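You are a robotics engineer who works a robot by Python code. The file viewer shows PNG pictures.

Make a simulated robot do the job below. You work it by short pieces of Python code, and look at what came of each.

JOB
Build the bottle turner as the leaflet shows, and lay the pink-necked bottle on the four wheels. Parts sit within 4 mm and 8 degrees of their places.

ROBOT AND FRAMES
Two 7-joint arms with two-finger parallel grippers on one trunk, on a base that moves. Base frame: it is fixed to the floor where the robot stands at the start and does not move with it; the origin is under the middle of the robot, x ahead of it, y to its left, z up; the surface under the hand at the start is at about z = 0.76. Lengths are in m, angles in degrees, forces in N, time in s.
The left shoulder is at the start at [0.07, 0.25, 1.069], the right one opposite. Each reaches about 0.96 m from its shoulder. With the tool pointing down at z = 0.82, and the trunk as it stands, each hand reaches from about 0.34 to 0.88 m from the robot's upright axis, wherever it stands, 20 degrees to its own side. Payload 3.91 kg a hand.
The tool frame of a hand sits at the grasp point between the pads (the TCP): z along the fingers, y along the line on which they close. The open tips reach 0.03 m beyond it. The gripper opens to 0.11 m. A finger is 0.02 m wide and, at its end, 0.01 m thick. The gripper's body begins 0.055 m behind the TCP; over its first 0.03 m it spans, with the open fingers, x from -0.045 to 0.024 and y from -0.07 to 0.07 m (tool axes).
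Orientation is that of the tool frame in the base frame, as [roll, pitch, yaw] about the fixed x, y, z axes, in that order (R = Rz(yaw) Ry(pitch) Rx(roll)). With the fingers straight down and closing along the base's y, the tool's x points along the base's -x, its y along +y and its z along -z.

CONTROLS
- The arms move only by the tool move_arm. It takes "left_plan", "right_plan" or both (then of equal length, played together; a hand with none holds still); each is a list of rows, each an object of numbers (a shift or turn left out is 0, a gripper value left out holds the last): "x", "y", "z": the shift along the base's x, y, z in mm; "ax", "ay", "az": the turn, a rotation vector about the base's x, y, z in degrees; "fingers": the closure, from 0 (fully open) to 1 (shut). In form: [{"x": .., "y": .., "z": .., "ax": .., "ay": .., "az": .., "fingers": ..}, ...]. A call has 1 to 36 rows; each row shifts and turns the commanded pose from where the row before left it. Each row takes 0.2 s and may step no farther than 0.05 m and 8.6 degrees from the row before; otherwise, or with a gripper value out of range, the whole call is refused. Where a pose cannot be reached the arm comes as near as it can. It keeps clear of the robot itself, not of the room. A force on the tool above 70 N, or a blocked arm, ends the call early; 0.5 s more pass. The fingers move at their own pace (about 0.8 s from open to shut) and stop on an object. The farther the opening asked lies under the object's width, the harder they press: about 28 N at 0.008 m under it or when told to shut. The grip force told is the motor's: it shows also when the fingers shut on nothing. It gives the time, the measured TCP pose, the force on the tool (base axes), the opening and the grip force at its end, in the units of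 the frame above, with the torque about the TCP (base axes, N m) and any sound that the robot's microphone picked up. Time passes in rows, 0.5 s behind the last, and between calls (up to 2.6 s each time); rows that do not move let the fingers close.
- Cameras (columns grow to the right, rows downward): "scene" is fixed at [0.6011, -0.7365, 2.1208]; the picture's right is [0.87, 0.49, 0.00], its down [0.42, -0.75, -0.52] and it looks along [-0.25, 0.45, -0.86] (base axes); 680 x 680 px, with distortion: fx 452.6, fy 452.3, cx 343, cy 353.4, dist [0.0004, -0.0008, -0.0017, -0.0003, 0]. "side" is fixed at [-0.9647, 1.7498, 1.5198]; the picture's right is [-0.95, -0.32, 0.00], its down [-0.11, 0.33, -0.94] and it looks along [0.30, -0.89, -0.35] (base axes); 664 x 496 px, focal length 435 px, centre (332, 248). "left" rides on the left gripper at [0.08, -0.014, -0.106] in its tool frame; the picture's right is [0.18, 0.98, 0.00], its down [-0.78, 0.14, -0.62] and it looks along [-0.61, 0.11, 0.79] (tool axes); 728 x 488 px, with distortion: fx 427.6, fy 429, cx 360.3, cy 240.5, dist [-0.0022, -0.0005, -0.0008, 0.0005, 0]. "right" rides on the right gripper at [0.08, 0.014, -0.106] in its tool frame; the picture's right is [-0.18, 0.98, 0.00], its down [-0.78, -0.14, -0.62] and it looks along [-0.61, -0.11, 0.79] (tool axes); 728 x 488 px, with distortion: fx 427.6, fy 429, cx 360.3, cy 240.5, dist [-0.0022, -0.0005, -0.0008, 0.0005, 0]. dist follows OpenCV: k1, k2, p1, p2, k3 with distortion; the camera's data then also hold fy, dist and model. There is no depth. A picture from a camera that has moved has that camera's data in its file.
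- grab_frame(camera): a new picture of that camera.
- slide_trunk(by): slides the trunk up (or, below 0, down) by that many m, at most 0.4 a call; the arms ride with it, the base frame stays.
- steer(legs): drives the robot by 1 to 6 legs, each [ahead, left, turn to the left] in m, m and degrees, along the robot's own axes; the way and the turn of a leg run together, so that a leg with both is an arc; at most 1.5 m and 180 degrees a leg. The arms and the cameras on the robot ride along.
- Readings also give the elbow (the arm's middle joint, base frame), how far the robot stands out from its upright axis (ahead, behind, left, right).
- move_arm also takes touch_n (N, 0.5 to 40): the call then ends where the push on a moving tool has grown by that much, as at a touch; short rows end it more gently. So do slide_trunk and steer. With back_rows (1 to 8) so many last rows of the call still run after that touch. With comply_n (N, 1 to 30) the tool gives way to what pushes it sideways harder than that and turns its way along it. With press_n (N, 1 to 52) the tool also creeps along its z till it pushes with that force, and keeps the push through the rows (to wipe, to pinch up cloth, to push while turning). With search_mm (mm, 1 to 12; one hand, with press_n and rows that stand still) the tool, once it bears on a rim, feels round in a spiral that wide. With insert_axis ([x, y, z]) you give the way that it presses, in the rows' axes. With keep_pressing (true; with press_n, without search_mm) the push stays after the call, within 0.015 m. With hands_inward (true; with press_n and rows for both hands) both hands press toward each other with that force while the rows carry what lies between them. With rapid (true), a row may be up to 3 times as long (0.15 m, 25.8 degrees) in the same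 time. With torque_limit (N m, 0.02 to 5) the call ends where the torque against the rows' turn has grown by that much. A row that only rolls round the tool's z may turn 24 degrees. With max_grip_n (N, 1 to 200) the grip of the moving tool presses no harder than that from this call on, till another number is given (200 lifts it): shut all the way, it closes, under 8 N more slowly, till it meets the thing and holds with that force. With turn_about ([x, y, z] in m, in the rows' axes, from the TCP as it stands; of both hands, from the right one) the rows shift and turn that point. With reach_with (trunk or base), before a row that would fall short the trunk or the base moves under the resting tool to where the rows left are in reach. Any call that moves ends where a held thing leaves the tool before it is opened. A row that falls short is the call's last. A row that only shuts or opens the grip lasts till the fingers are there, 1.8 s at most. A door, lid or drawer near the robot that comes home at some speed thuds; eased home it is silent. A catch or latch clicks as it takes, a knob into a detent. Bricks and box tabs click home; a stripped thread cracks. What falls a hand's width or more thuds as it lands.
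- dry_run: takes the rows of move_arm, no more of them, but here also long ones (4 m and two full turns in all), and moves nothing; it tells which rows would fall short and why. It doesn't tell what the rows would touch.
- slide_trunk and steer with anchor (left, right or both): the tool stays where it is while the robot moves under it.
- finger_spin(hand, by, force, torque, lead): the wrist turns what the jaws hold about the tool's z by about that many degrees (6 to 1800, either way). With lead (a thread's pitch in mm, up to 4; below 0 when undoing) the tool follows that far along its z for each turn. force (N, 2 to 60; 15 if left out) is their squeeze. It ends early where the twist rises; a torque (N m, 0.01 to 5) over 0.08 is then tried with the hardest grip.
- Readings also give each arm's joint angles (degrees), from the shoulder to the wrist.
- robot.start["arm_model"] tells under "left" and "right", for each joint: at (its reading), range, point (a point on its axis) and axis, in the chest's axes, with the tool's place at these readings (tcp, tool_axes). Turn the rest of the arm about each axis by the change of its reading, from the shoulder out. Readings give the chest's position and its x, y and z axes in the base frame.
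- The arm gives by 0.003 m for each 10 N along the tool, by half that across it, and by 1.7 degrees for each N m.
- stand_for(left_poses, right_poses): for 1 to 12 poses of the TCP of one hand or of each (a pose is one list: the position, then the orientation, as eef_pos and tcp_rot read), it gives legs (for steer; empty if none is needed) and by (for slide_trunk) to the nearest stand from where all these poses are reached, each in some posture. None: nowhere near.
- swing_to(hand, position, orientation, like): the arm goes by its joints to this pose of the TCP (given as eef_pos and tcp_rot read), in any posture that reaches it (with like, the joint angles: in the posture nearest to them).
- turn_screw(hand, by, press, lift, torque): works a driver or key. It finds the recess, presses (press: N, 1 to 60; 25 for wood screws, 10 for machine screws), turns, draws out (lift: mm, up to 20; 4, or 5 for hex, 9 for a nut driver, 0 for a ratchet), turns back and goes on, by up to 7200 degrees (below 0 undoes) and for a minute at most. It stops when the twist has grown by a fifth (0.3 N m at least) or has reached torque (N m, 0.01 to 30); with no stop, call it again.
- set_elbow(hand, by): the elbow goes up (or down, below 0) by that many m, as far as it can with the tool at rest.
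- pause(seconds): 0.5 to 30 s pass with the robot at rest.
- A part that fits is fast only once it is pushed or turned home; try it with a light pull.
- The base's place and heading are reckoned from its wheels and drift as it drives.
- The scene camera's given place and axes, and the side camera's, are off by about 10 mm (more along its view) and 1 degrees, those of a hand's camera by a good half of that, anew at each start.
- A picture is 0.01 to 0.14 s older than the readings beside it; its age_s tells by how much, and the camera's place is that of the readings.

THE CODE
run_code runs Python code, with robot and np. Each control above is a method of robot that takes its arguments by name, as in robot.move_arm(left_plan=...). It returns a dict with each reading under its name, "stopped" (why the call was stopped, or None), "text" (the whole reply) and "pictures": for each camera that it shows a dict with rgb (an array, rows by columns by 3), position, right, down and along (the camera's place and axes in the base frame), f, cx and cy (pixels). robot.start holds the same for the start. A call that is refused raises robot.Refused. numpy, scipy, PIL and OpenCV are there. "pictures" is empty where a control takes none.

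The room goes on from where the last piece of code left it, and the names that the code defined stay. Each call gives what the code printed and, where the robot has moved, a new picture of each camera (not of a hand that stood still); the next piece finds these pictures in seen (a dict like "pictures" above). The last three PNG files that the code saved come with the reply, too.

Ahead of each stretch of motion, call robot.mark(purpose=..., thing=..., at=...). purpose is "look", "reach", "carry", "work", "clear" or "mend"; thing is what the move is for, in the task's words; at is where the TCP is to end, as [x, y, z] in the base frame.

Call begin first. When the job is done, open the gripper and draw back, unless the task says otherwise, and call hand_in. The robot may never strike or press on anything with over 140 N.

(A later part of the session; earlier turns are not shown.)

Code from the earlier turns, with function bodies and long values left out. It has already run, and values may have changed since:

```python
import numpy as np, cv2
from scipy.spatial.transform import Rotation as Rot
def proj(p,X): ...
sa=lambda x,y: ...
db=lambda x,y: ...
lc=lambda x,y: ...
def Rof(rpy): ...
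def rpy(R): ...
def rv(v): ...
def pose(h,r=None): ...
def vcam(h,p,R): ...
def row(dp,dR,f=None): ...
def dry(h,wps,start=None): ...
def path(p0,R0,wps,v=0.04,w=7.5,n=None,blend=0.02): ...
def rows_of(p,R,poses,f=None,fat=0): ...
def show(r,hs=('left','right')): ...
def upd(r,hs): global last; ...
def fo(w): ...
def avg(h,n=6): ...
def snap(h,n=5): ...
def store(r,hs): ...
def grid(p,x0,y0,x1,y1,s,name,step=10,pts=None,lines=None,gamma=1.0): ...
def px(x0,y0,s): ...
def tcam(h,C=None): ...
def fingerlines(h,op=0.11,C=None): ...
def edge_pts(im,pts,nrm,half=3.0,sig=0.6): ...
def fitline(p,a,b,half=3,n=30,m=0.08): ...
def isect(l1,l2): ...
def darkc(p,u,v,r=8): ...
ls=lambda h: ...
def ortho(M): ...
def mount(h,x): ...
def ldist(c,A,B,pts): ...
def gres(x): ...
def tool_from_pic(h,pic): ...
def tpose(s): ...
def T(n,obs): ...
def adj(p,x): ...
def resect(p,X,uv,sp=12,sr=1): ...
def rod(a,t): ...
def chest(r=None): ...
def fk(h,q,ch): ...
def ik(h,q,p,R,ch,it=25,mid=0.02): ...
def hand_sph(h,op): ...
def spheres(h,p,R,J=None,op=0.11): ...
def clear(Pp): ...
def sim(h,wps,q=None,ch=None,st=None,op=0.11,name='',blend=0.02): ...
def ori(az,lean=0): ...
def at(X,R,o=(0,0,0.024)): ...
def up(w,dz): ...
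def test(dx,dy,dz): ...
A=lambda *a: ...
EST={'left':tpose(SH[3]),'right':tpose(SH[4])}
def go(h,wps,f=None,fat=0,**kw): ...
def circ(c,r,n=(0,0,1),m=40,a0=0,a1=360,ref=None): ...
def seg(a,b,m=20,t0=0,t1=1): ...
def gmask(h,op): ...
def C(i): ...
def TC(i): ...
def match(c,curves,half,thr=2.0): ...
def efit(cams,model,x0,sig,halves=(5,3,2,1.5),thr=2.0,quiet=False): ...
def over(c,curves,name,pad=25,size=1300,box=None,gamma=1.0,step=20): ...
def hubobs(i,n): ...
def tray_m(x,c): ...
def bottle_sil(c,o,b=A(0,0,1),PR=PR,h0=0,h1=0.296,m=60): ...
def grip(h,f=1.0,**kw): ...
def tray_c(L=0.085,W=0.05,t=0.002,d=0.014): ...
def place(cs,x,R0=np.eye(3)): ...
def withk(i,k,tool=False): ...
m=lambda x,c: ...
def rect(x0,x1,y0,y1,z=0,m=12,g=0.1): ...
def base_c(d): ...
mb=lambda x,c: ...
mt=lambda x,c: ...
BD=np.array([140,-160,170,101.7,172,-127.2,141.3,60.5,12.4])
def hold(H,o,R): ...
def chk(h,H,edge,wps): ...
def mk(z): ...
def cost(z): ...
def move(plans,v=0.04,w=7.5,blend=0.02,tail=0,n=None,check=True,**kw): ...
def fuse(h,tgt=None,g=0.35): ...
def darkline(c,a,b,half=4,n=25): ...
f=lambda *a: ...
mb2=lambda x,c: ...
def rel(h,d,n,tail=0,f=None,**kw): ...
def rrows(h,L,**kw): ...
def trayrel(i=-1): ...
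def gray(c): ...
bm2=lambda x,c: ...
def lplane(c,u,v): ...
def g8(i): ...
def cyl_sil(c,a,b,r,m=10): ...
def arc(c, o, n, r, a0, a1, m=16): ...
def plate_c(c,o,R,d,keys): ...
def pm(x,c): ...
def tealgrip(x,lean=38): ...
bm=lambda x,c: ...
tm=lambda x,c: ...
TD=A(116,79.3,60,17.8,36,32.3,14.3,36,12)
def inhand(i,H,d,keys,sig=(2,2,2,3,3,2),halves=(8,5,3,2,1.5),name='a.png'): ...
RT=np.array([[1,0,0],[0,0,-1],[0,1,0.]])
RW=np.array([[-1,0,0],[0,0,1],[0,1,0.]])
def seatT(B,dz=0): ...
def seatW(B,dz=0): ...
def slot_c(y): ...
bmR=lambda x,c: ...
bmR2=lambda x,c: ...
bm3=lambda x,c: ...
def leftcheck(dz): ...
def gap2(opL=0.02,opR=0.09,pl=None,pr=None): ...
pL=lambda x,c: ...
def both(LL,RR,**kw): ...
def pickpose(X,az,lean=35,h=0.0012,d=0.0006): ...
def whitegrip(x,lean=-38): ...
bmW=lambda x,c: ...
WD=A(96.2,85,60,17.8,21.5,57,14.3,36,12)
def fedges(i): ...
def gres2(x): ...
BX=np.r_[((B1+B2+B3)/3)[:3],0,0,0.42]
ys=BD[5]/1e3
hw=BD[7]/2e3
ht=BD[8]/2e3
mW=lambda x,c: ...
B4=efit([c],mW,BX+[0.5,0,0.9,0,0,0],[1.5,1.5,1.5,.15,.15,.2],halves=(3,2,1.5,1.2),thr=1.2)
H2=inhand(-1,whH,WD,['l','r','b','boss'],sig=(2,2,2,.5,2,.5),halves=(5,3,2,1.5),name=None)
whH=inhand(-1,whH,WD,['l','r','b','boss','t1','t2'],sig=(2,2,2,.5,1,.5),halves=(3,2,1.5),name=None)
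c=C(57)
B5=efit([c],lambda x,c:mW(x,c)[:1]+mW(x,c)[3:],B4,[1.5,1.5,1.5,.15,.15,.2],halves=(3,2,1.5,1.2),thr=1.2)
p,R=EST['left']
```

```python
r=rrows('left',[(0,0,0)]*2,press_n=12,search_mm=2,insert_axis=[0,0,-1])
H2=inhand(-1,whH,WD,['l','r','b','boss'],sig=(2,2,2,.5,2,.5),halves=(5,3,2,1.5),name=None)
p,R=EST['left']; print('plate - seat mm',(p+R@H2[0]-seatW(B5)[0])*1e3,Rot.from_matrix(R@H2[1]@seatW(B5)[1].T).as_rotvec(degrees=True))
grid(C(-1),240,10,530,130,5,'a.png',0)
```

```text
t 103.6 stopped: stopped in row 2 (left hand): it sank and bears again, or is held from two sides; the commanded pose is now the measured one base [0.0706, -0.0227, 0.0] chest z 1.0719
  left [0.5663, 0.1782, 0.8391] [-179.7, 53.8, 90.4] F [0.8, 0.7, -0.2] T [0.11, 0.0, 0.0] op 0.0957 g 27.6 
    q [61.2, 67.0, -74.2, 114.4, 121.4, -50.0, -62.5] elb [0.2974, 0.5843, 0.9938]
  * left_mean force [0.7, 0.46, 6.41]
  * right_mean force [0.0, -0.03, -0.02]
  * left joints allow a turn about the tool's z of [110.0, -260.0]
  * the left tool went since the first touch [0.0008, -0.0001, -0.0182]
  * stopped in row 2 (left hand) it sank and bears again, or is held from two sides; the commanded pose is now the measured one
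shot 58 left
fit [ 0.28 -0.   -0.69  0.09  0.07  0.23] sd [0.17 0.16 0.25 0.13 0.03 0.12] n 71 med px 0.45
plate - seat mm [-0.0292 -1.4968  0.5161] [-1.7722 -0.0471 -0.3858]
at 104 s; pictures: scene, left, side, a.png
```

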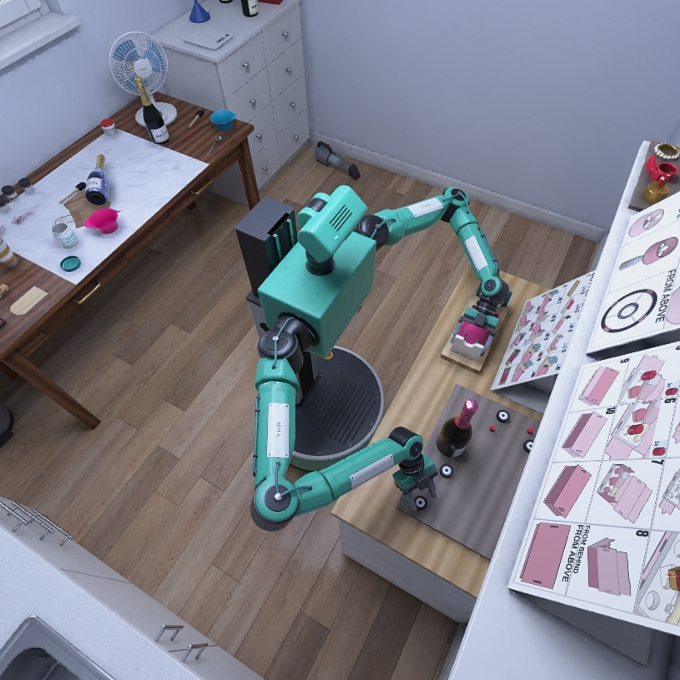

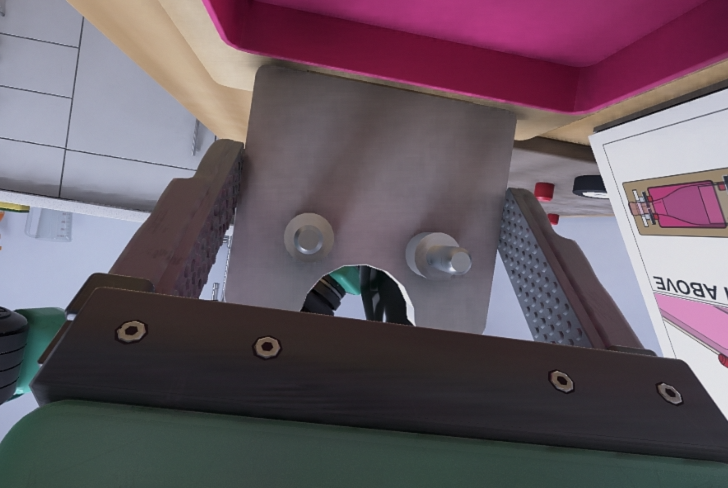

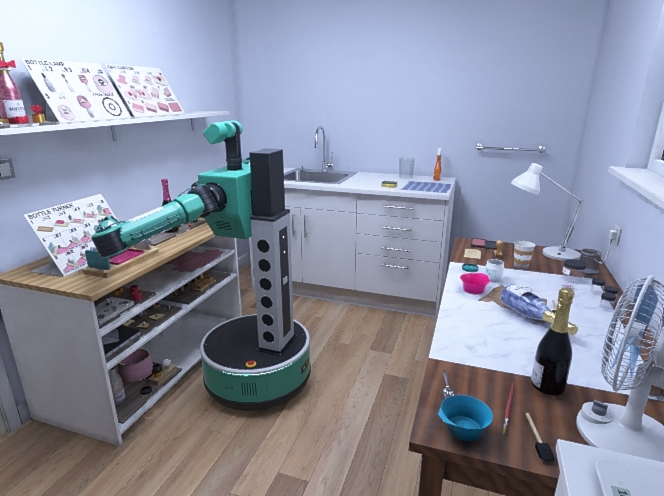

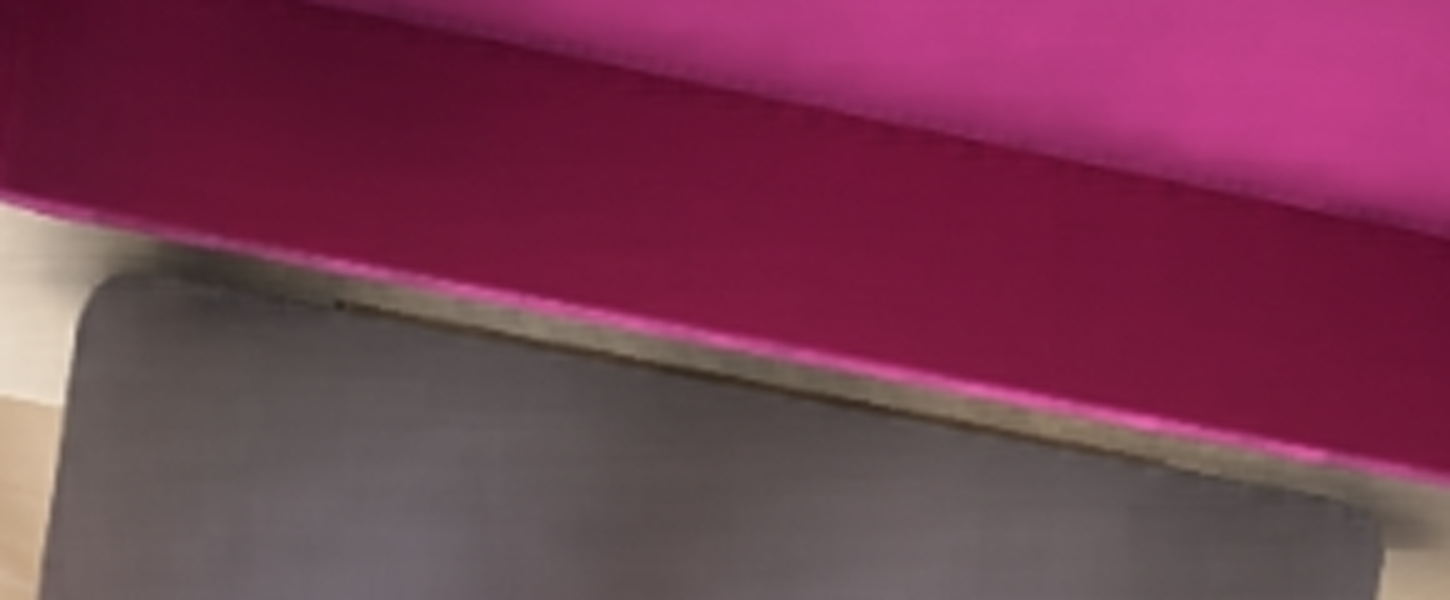

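```python
r=rrows('left',[(0,-0.3,1.2,0.3,0,0),(0,-0.3,1.2,0.3,0,0),(0,0,0),(0,0,0)])
grid(C(-1),240,40,530,130,4,'a.png',0)
r=rrows('left',[(0,-0.2,-2,0.3,0,0),(0,0,-2.4)])
robot.mark(purpose='clear',thing='white plate',at=(EST['left'][0]+[0,0.04,0.07]).tolist())
grip('left',0.0)
grid(C(-1),240,40,530,130,4,'b.png',0)
# wheel model
def wheel_c(c,o,n,keys,R_=0.02,th=0.010,hub=0.013,hole=0.0043,hz=0.0005):
    """o: centre of the face that the camera sees, n: its outward normal"""
    out=[]
    if 'hub' in keys: out.append(arc(c,o+n*hz,n,hub,90,270,24)); out.append(arc(c,o,n,hub,-90,90,24))
    if 'hole' in keys: out.append(circ(o+n*hz,hole,n,24))
    if 'far' in keys: out.append(arc(c,o-n*0.0003,n,R_-0.0005,105,255,24))
    if 'back' in keys: out.append(arc(c,o-n*(th-0.0003),n,R_-0.0005,-70,70,24))
    if 'side' in keys: out+=cyl_sil(c,o-n*0.002,o-n*(th-0.002),R_,6)
    return out
c=C(50); Z=A(0,0,1)
m=lambda x,c:wheel_c(c,x[:3]/1e3,Z,['hub','hole','far','back','side'],0.02,*(x[3:7]/1e3))
x=efit([c],m,[643,-368,781,10,13,4.3,0.5],[4,4,3,2,.5,.5,.5],halves=(8,5,3,2,1.5),thr=1.5); xw1=x
over(c,m(x,c),'c.png',size=1000,pad=10,gamma=0.6,step=0)
```

```text
t 104.5 stopped: None base [0.0705, -0.0227, 0.0] chest z 1.0721
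  left [0.5646, 0.1783, 0.8413] [-179.2, 53.2, 90.8] F [-0.3, -0.4, -0.8] T [0.06, -0.01, -0.02] op 0.0957 g 28.0 
    q [61.7, 66.8, -74.3, 114.6, 120.9, -50.6, -61.5] elb [0.2948, 0.586, 0.9967]
  * left_mean force [-0.27, -0.38, -0.17]
  * right_mean force [0.21, -0.05, -0.25]
  * left joints allow a turn about the tool's z of [110.0, -260.0]
shot 59 left
   left err mm [-0.8  0.3 -0.5] deg [ 0.01  0.3  -0.01]
t 105.1 stopped: None base [0.0705, -0.0226, 0.0] chest z 1.0722
  left [0.5642, 0.1786, 0.8401] [-180.0, 53.2, 90.4] F [0.2, -0.7, 4.4] T [-0.18, 0.06, 0.03] op 0.0957 g 28.1 
    q [61.4, 66.8, -74.3, 114.6, 120.5, -50.1, -61.8] elb [0.2946, 0.5883, 0.996]
  * left joints allow a turn about the tool's z of [110.0, -260.0]
shot 60 left
   left err mm [-0.6  0.7  2. ] deg [-0.31 -0.31  0.15]
t 106.1 stopped: None base [0.0705, -0.0227, 0.0] chest z 1.0721
  left [0.5643, 0.1781, 0.8404] [-179.9, 53.3, 90.3] F [0.0, -1.2, -0.3] T [0.04, -0.03, 0.0] op 0.1099 g 0.0 
    q [61.4, 66.8, -74.3, 114.6, 120.5, -50.2, -61.6] elb [0.2963, 0.5872, 0.9926]
  * left_mean force [0.01, 0.4, -0.25]
  * right_mean force [-0.16, 0.22, 0.16]
  * left joints allow a turn about the tool's z of [110.0, -260.0]
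shot 61 left
   left err mm [-0.3  0.1  1.8] deg [-0.17 -0.07 -0.  ]
fit [ 641.76 -367.85  784.62   11.29   13.11    4.23   -0.31] sd [0.63 0.44 0.44 0.26 0.14 0.09 0.14] n 131 med px 0.21
at 106 s; pictures: scene, left, side, a.png, b.png, c.png
```

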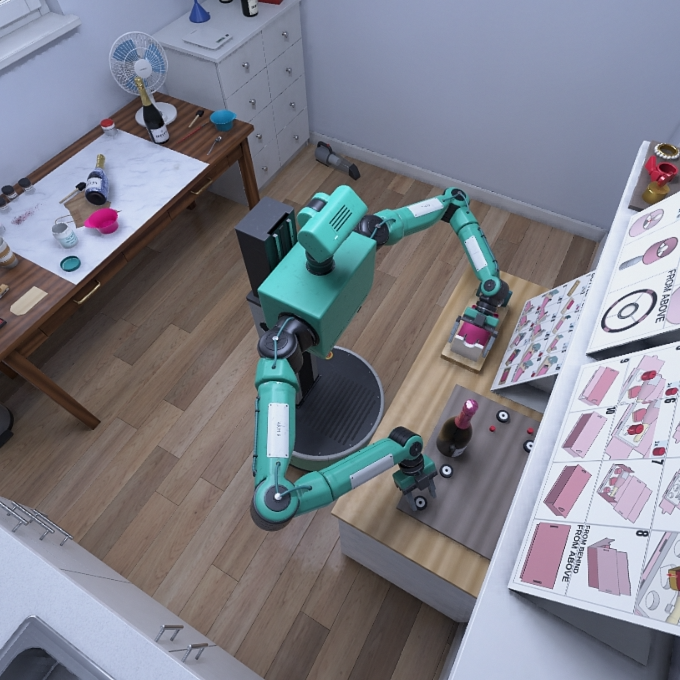

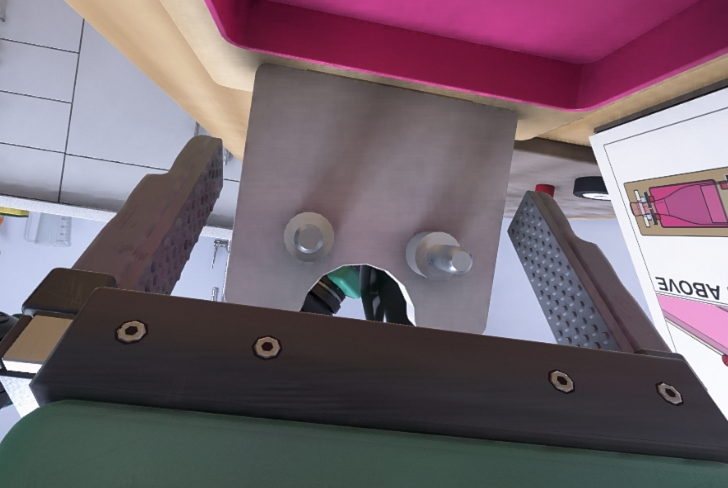

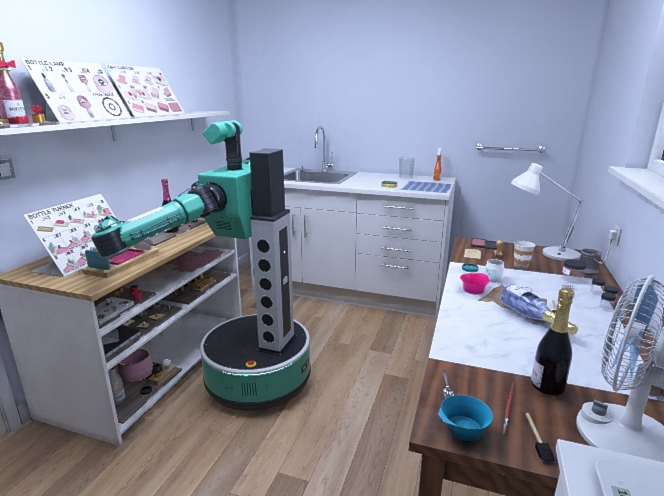

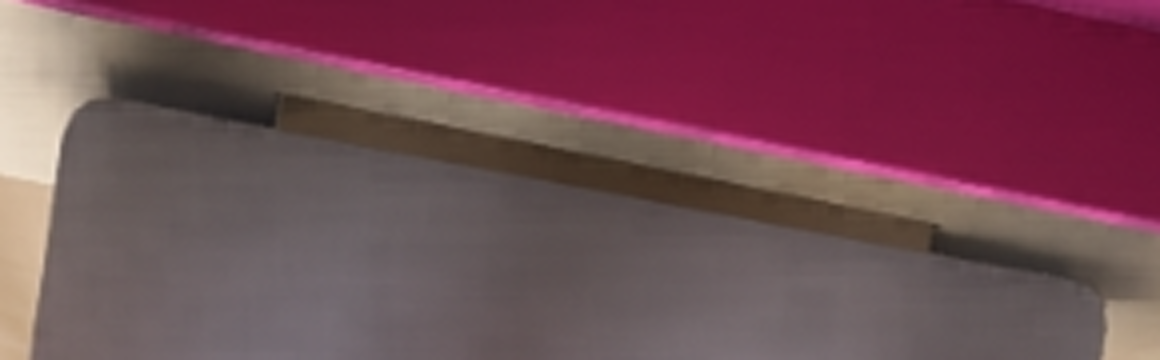

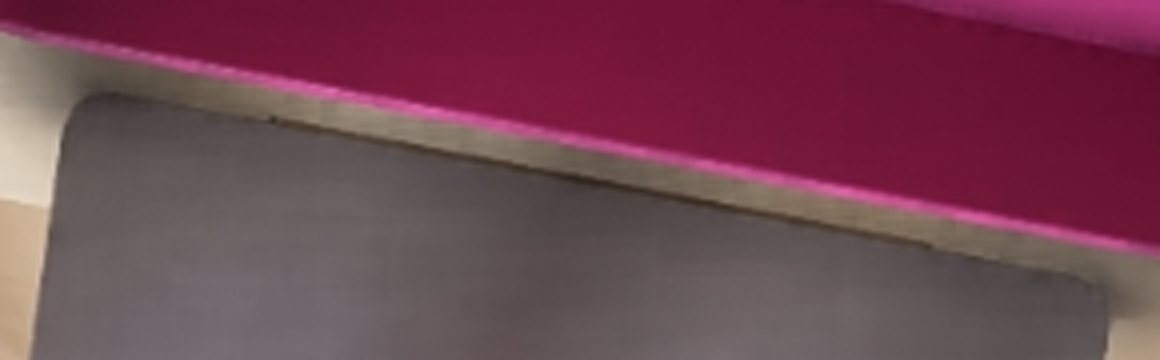

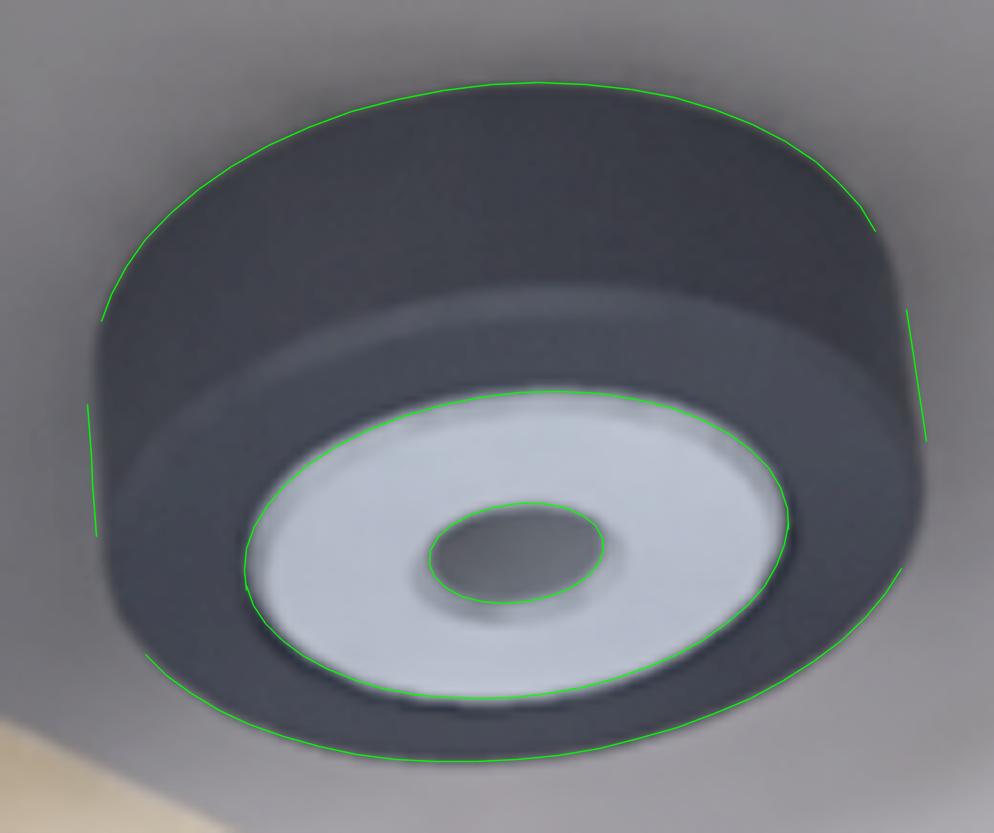

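```python
H2=inhand(61,whH,WD,['l','r','boss'],sig=(2,1,2,.5,.5,.5),halves=(4,3,2,1.5),name=None); p,R=EST['left']
whiteW=(p+R@H2[0],R@H2[1]); print('white',whiteW[0],Rot.from_matrix(whiteW[1]@RW.T).as_rotvec(degrees=True))
_clear0=clear
def clear(Pp):
    d=_clear0(Pp); X,r=Pp[:,:3],Pp[:,3]
    def box(lo,hi): return (np.linalg.norm(np.clip(np.maximum(A(*lo)-X,X-A(*hi)),0,None),axis=1)-r).min()
    d['teal']=min(box((.505,.417,.78),(.622,.430,.865)),box((.523,.381,.813),(.603,.417,.821)))
    d['white']=min(box((.517,.147,.78),(.614,.161,.871)),box((.539,.16,.838),(.591,.197,.846)))
    d['tray']=box((.513,.196,.78),(.615,.367,.796)); del d['shelf']
    return d
wL=[(p+[0,0.03,0.05],R),(A(0.555,0.30,0.94),ori(100,38)),(A(0.51,0.50,0.945),ori(120,18))]
sim('left',wL)
robot.mark(purpose='clear',thing='white plate',at=wL[-1][0].tolist())
go('left',wL,f=fo(0.056),fat=0.4)
def wheel_c(c,o,n,keys,hub=0.013,hz=-0.0005,th=0.012):
    out=[]
    if 'hub' in keys: out.append(arc(c,o+n*hz,n,hub,50,310,40))
    if 'far' in keys: out.append(arc(c,o,n,0.019,135,225,16))
    if 'back' in keys: out.append(arc(c,o-n*th,n,0.019,-45,45,16))
    if 'side' in keys: out+=cyl_sil(c,o-n*0.0015,o-n*(th-0.0015),0.02,14)
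    return out
c=C(50)
m=lambda x,c:wheel_c(c,x[:3]/1e3,Z,['hub','far','back','side'],*(x[3:6]/1e3))
x=efit([c],m,[642.6,-368.3,784,13,-0.5,12],[4,4,3,.5,.5,1],halves=(3,2,1.5),thr=1.5); xw1=x
over(c,m(x,c),'c.png',size=800,pad=10,gamma=0.6,step=0)
```

```text
fit [-0.22  0.11 -0.12 -0.18 -0.06 -0.11] sd [0.16 0.1  0.17 0.15 0.09 0.16] n 84 med px 0.21
white [0.5649 0.1583 0.7853] [-1.1689  0.0326  0.2555]
         l q [ 76  96 -69 110 107 -83 -45] elb [0.12 0.63 1.08] err 0/0 {'bot': 294, 'leaf': 85, 'tab': 50, 'teal': 34, 'white': 15, 'tray': 36}
t 108.9 stopped: None base [0.0705, -0.0227, 0.0] chest z 1.0736
  left [0.5103, 0.5002, 0.9424] [-179.9, 17.9, 120.3] F [0.4, 0.5, -0.1] T [-0.03, -0.01, -0.02] op 0.0561 g 0.0 
    q [74.9, 96.2, -68.3, 110.5, 106.6, -82.9, -45.2] elb [0.1166, 0.6254, 1.0846]
  * left joints allow a turn about the tool's z of [120.0, -210.0]
shot 62 left
   left err mm [ 0.7  0.3 -2.3] deg [-0.01  0.16  0.13]
fit [ 643.38 -368.94  783.74   13.08   -0.57   12.22] sd [0.29 0.2  0.21 0.09 0.12 0.16] n 100 med px 0.11
at 109 s; pictures: scene, left, side, c.png
```

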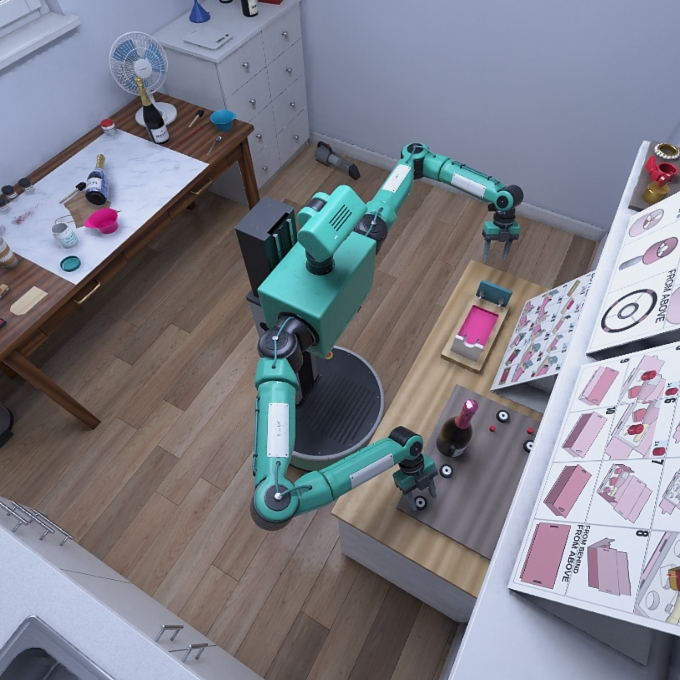

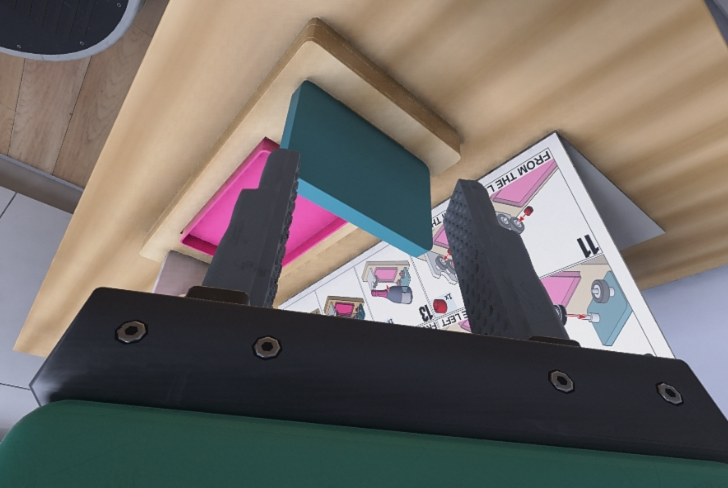

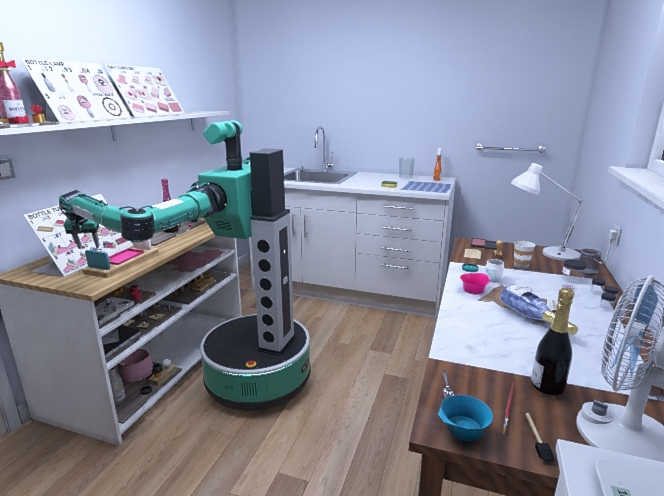

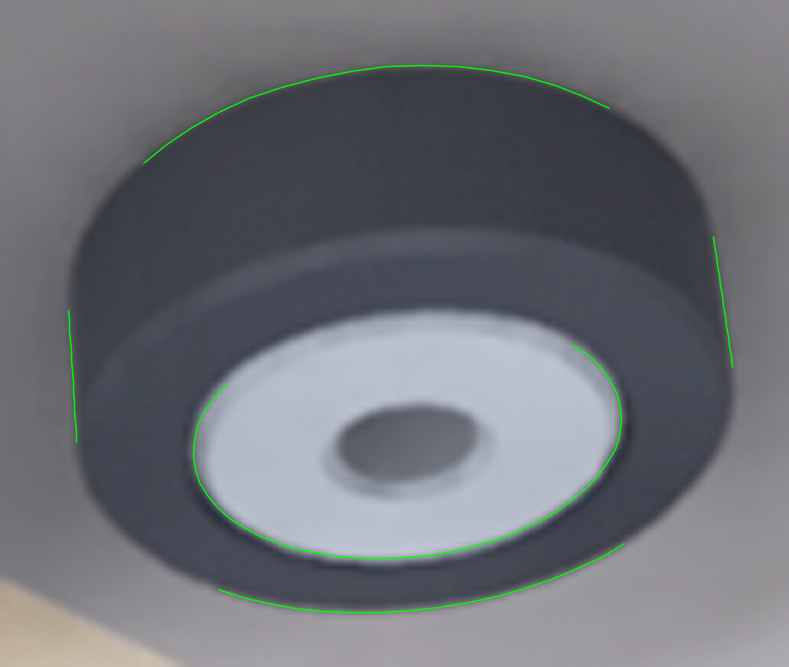

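```python
def wheel_fit(i,X,sig=(4,4,2),halves=(8,5,3,2,1.5),name=None,keys=('hub','far','back','side')):
    c=C(i); m=lambda x,c:wheel_c(c,x/1e3,Z,keys)
    x=efit([c],m,np.array(X)*1e3,sig,halves=halves,thr=1.5)
    if name: over(c,m(x,c),name,size=700,pad=25,gamma=0.6,step=0)
    return x/1e3
def frame_n(n):
    """part frame in the tool: z = outward normal of the seen face, x = tool y"""
    x=A(0,1,0)-n*n[1]; x/=np.linalg.norm(x); return np.stack([x,np.cross(n,x),n],1)
def wheel_inhand(i,H,sig=(1,1,1,1.5,1.5),halves=(4,3,2,1.5),name=None,keys=('hub','far','back')):
    c=TC(i); nn=lambda x:H[1]@rv([x[3],x[4],0])@Z; m=lambda x,c:wheel_c(c,H[0]+x[:3]/1e3,nn(x),keys)
    x=efit([c],m,np.zeros(5),sig,halves=halves,thr=1.5)
    if name: over(c,m(x,c),name,size=700,pad=40,gamma=0.6,step=0)
    return (H[0]+x[:3]/1e3,frame_n(nn(x)))
LEAN=39
X=xw1[:3]/1e3; g1=pickpose(X-[0,0,0.012],150,LEAN,h=0.0018)
robot.mark(purpose='reach',thing='wheel',at=g1[0].tolist())
r=go('right',[g1],v=0.014)
X=wheel_fit(-1,X,(1,1,1),name='a.png'); print('needed',(pickpose(X-[0,0,0.012],150,LEAN,h=0.0018)[0]-EST['right'][0])*1e3)
p,R=EST['right']; wH=(R.T@(X-p),frame_n(R.T@Z))
def pin(W,d,s,z): return W[0]+W[1]@A(s*d[4]/1e3,d[5]/1e3,z)
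tealW=(A(0.5632,0.4172,0.7855),rv([0.4,0,0.4])@RT)
pre=hold(wH,pin(tealW,TD,-1,0.036+0.012+0.010),tealW[1]); print(pre[0],rpy(pre[1]))
wR=[up(EST['right'],0.04),(A(0.54,-0.33,0.88),ori(145,28)),(A(0.465,-0.19,0.905),ori(125,5)),(A(0.45,0.12,0.93),ori(100,-30)),(pre[0]+[-0.015,-0.03,0.04],rv([-4,0,0])@pre[1]),pre]
sim('right',wR+[hold(wH,pin(tealW,TD,-1,0.026),tealW[1])],op=0.04)
```

```text
t 110.1 stopped: None base [0.0705, -0.0227, 0.0] chest z 1.0736
  right [0.6325, -0.3612, 0.8026] [-179.8, 39.0, 150.4] F [0.6, 0.6, -0.9] T [0.0, 0.0, -0.01] op 0.0564 g 0.0 
    q [91.0, 59.6, -111.9, 122.5, -141.1, 78.8, -75.4] elb [0.3574, -0.6102, 1.071]
  * right joints allow a turn about the tool's z of [280.0, -110.0]
shot 63 right
   right err mm [-0.6  1.9  0. ] deg [-0.14  0.11  0.32]
fit [ 642.96 -369.27  783.84] sd [0.24 0.17 0.11] n 97 med px 0.23
needed [-0.1961 -0.9849  0.101 ]
[0.5287 0.3396 0.8296] [179.9971 -51.4102  90.4636]
         r q [  72  -16  -89   73 -106   39   -4] elb [ 0.5  -0.15  0.95] err 0/0 {'bot': 49, 'leaf': 128, 'tab': 22, 'teal': 0, 'white': 30, 'tray': 21}
at 110 s; pictures: scene, right, side, a.png
```

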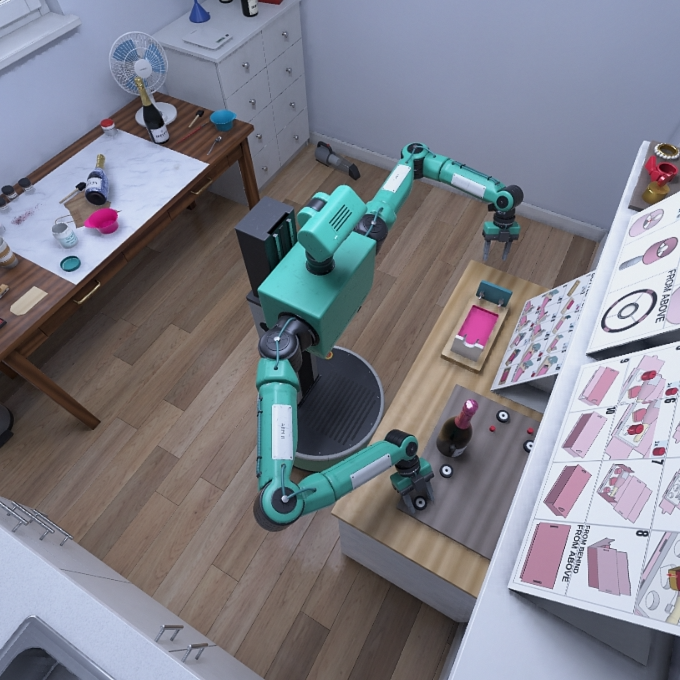

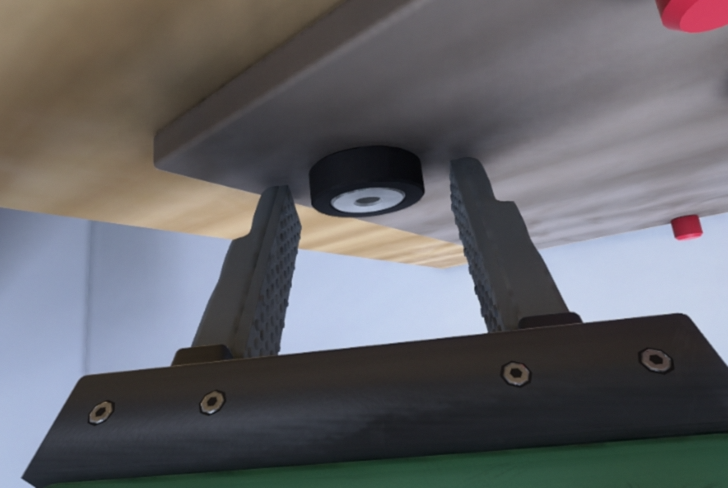

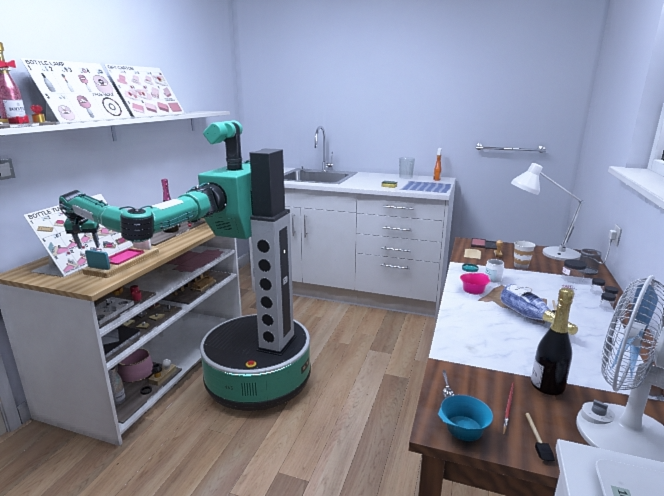

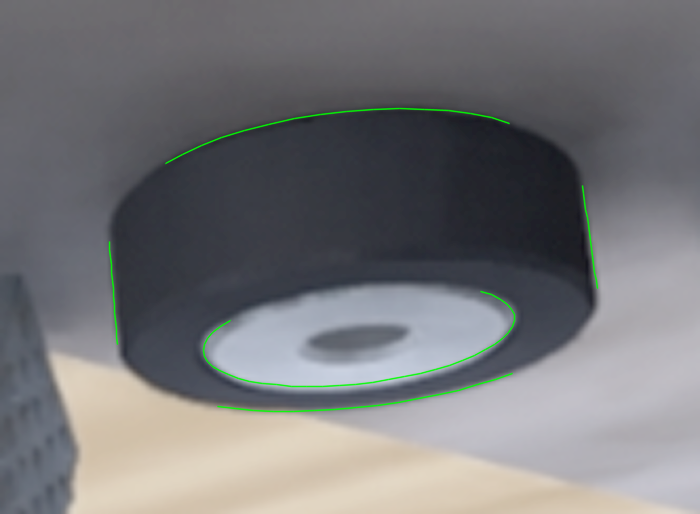

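```python
def wheel_c(c,o,n,keys,hub=0.01305,hz=-0.0005,th=0.012):
    out=[]
    if 'hub' in keys: out+=[arc(c,o+n*hz,n,hub,65,110,12),arc(c,o+n*hz,n,hub,250,295,12),arc(c,o+n*0.0001,n,0.0124,130,230,16)]
    if 'far' in keys: out.append(arc(c,o,n,0.019,135,225,16))
    if 'back' in keys: out.append(arc(c,o-n*th,n,0.019,-45,45,16))
    if 'side' in keys: out+=cyl_sil(c,o-n*0.0015,o-n*(th-0.0015),0.02,14)
    return out
X=wheel_fit(63,X,(1,1,1),halves=(2,1.5)); p,R=EST['right']; wH=(R.T@(X-p),frame_n(R.T@Z)); print(wH[0])
r=grip('right'); assert 0.035<r['right_opening']<0.042
wH=wheel_inhand(-1,(wH[0]*[1,0,1],wH[1]),sig=(.5,.5,.5,1,1)); print(wH[0])
robot.mark(purpose='carry',thing='wheel',at=hold(wH,pin(tealW,TD,-1,0.026),tealW[1])[0].tolist())
wR[-1]=hold(wH,pin(tealW,TD,-1,0.058),tealW[1])
go('right',wR,blend=0.015)
wH=wheel_inhand(-1,wH,sig=(.3,.5,.3,1,1),name='a.png')
def plate_fit(i,W,d,keys,sig=(3,3,2,1,.3,.4),halves=(8,5,3,2,1.5),name='b.png',extra=None):
    c=withk(i,keys); m=lambda x,c:plate_c(c,W[0]+x[:3]/1e3,rv(x[3:6])@W[1],d,c['k'])
    if extra is not None: cv2.fillConvexPoly(c['mask'],cv2.convexHull(proj(c,extra).round().astype(np.int32)),1)
    x=efit([c],m,np.zeros(6),sig,halves=halves)
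    if name: over(c,m(x,c),name,size=1300,gamma=0.8)
    return (W[0]+x[:3]/1e3,rv(x[3:6])@W[1])
def held(h,H): p,R=EST[h]; return (p+R@H[0],R@H[1])
def hull(h,H,r,th):
    o,R=held(h,H); return np.vstack([circ(o+R[:,2]*0.001,r+.001,R[:,2]),circ(o-R[:,2]*(th+.001),r+.001,R[:,2])])
def offs(h,H,W,d,s,th):
    o,R=held(h,H); e=W[1].T@(o-R[:,2]*th-pin(W,d,s,0.036))*1e3; a=np.degrees(np.cross(R[:,2],W[1][:,2]))
    print('lead face - pin tip (across, up, out) mm',np.round(e,2),'turn needed',np.round(a,2)); return e,a
tealW=plate_fit(-1,tealW,TD,['l','r','t','b','boss','pin','tip'],extra=hull('right',wH,0.02,0.012))
offs('right',wH,tealW,TD,-1,0.012)
```

```text
fit [ 643.03 -369.31  783.75] sd [0.22 0.15 0.1 ] n 100 med px 0.17
[ 0.0024 -0.001   0.0227]
t 111.7 stopped: None base [0.0705, -0.0226, 0.0] chest z 1.0736
  right [0.6326, -0.3614, 0.8028] [-179.5, 38.9, 150.6] F [-1.2, 0.7, 2.2] T [0.04, -0.03, -0.01] op 0.039 g 27.7 
    q [91.0, 59.7, -111.9, 122.4, -141.0, 78.8, -75.6] elb [0.3574, -0.6102, 1.071]
  * left_mean force [-0.07, -0.21, -0.12]
  * right_mean force [0.16, 0.05, 0.71]
  * right joints allow a turn about the tool's z of [280.0, -110.0]
shot 64 right
   right err mm [-0.3  1.   0.2] deg [-0.2   0.22  0.25]
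fit [ 0.06 -0.2   0.14 -0.32 -0.17] sd [0.23 0.11 0.4  0.25 0.3 ] n 62 med px 0.06
[ 0.0025 -0.0002  0.0228]
t 117.1 stopped: None base [0.0705, -0.0227, 0.0] chest z 1.072
  right [0.5269, 0.34, 0.8304] [180.0, -51.2, 90.8] F [1.2, 0.5, -0.3] T [0.01, 0.0, -0.02] op 0.039 g 28.0 
    q [72.1, -10.7, -89.5, 79.8, -107.8, 39.2, -0.5] elb [0.5075, -0.1813, 0.9499]
  * right joints allow a turn about the tool's z of [170.0, -170.0]
shot 65 right
   right err mm [-0.7  0.7  0.1] deg [-0.5  -0.07  0.11]
fit [-0.06  0.06  0.02 -0.02  0.06] sd [0.14 0.08 0.25 0.22 0.29] n 69 med px 0.11
fit [ 0.41 -0.62  0.54 -0.42 -0.03 -0.17] sd [0.1  0.13 0.15 0.19 0.16 0.09] n 135 med px 0.23
lead face - pin tip (across, up, out) mm [-0.48 -0.96  9.55] turn needed [-0.22 -0.   -0.27]
at 117 s; pictures: scene, right, side, a.png, b.png
```

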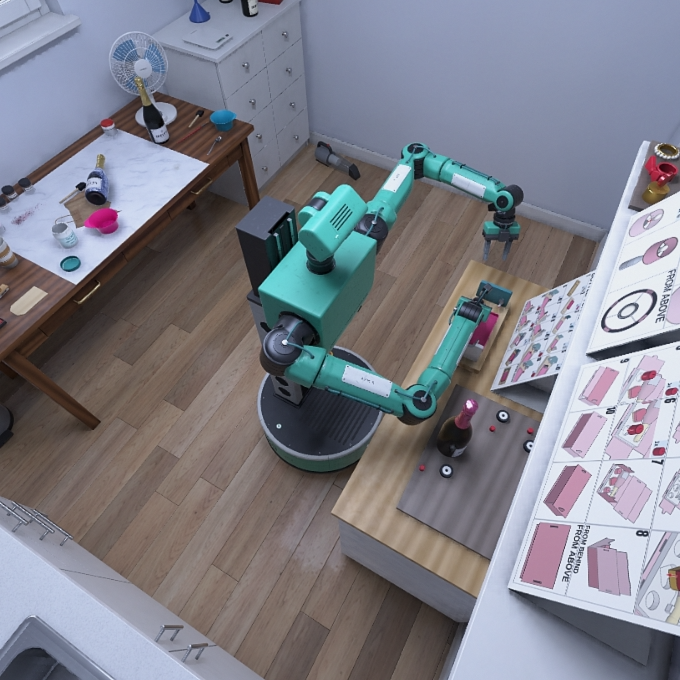

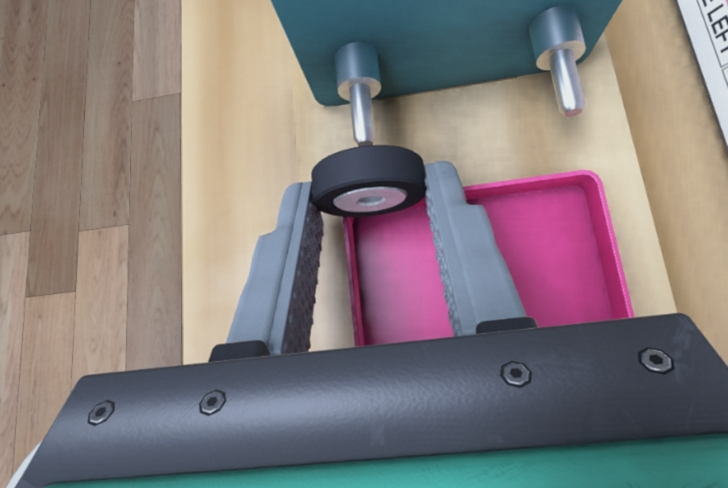

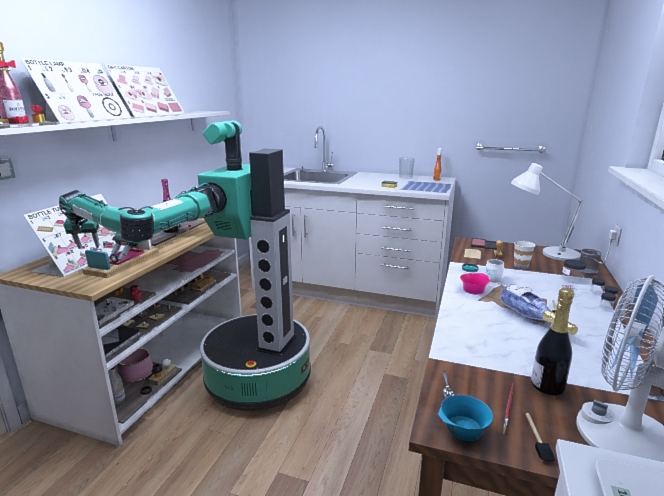

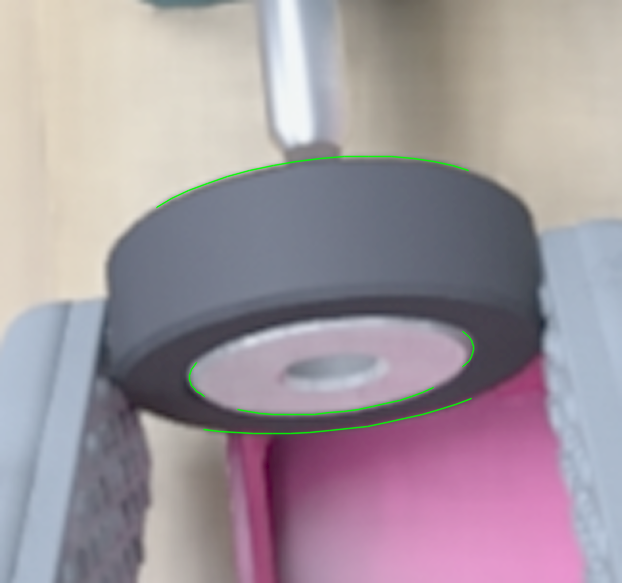

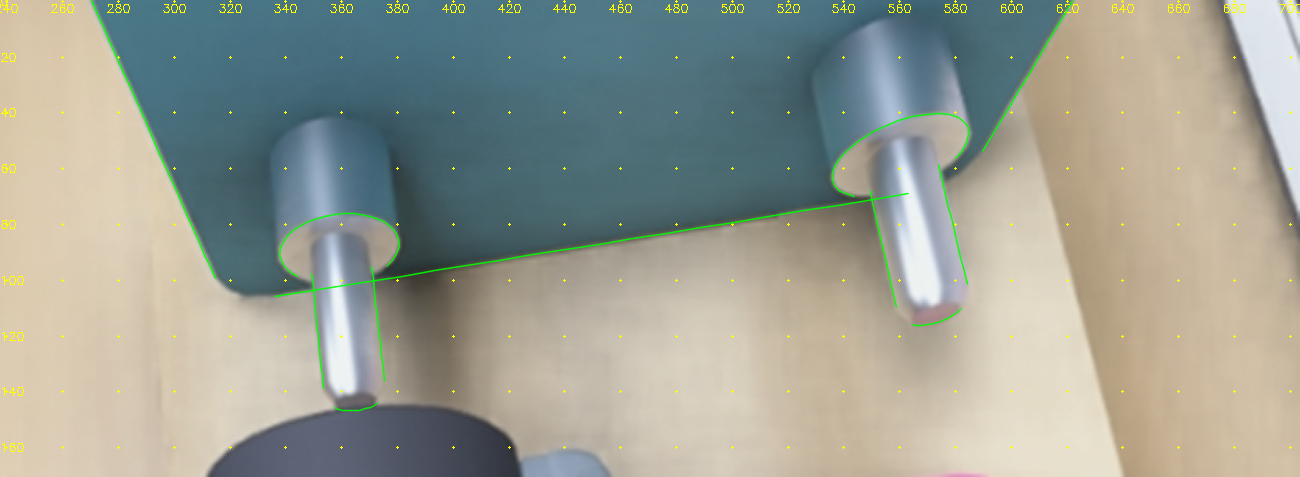

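```python
def slide(h,W,e,a,depth,touch=3.0,step=2.0,**kw):
    n=-W[1][:,2]; lat=-(W[1][:,0]*e[0]+W[1][:,1]*e[1]); L=[]
    d0=max(e[2]-2.5,0)
    L+=[tuple(lat/2+n*d0/2)+tuple(a/2)]*2
    L+=[tuple(n*1.25)]*4; rem=e[2]+depth-d0-5; k=int(np.ceil(rem/step)); L+=[tuple(n*rem/k)]*k
    return rrows(h,L,touch_n=touch,**kw)
robot.mark(purpose='work',thing='wheel',at=hold(wH,pin(tealW,TD,-1,0.026),tealW[1])[0].tolist())
e,a=offs('right',wH,tealW,TD,-1,0.012)
r=slide('right',tealW,e,a*0.6,22.3)
wH=wheel_inhand(-1,wH,sig=(.5,.5,.5,2,2))
tealW=plate_fit(-1,tealW,TD,['l','r','t','b','boss1','pin1','tip1'],extra=hull('right',wH,0.02,0.012))
offs('right',wH,tealW,TD,-1,0.012)
```

```text
lead face - pin tip (across, up, out) mm [-0.48 -0.96  9.55] turn needed [-0.22 -0.   -0.27]
t 121.1 stopped: stopped in row 16 (right hand): the force on the tool changed by as much as was asked; the commanded pose now lies on the row's line, as far along as the tool got base [0.0705, -0.0227, 0.0] chest z 1.072
  right [0.5281, 0.3721, 0.8298] [-179.5, -51.6, 90.2] F [-1.1, -1.1, 0.4] T [-0.02, 0.05, 0.03] op 0.039 g 27.6 
    q [71.7, -15.4, -89.1, 73.5, -106.0, 38.8, -3.2] elb [0.4993, -0.15, 0.9544]
  * right joints allow a turn about the tool's z of [140.0, -170.0]
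  * stopped in row 16 (right hand) the force on the tool changed by as much as was asked; the commanded pose now lies on the row's line, as far along as the tool got
shot 66 right
fit [-0.03 -0.02  0.1   0.01  0.07] sd [0.22 0.08 0.37 0.28 0.33] n 65 med px 0.16
fit [ 0.05  0.72 -0.34  0.02  0.06  0.07] sd [0.09 0.12 0.13 0.13 0.14 0.09] n 101 med px 0.09
lead face - pin tip (across, up, out) mm [ -0.14  -0.46 -21.83] turn needed [-0.27 -0.   -0.27]
at 121 s; pictures: scene, right, side, b.png
```

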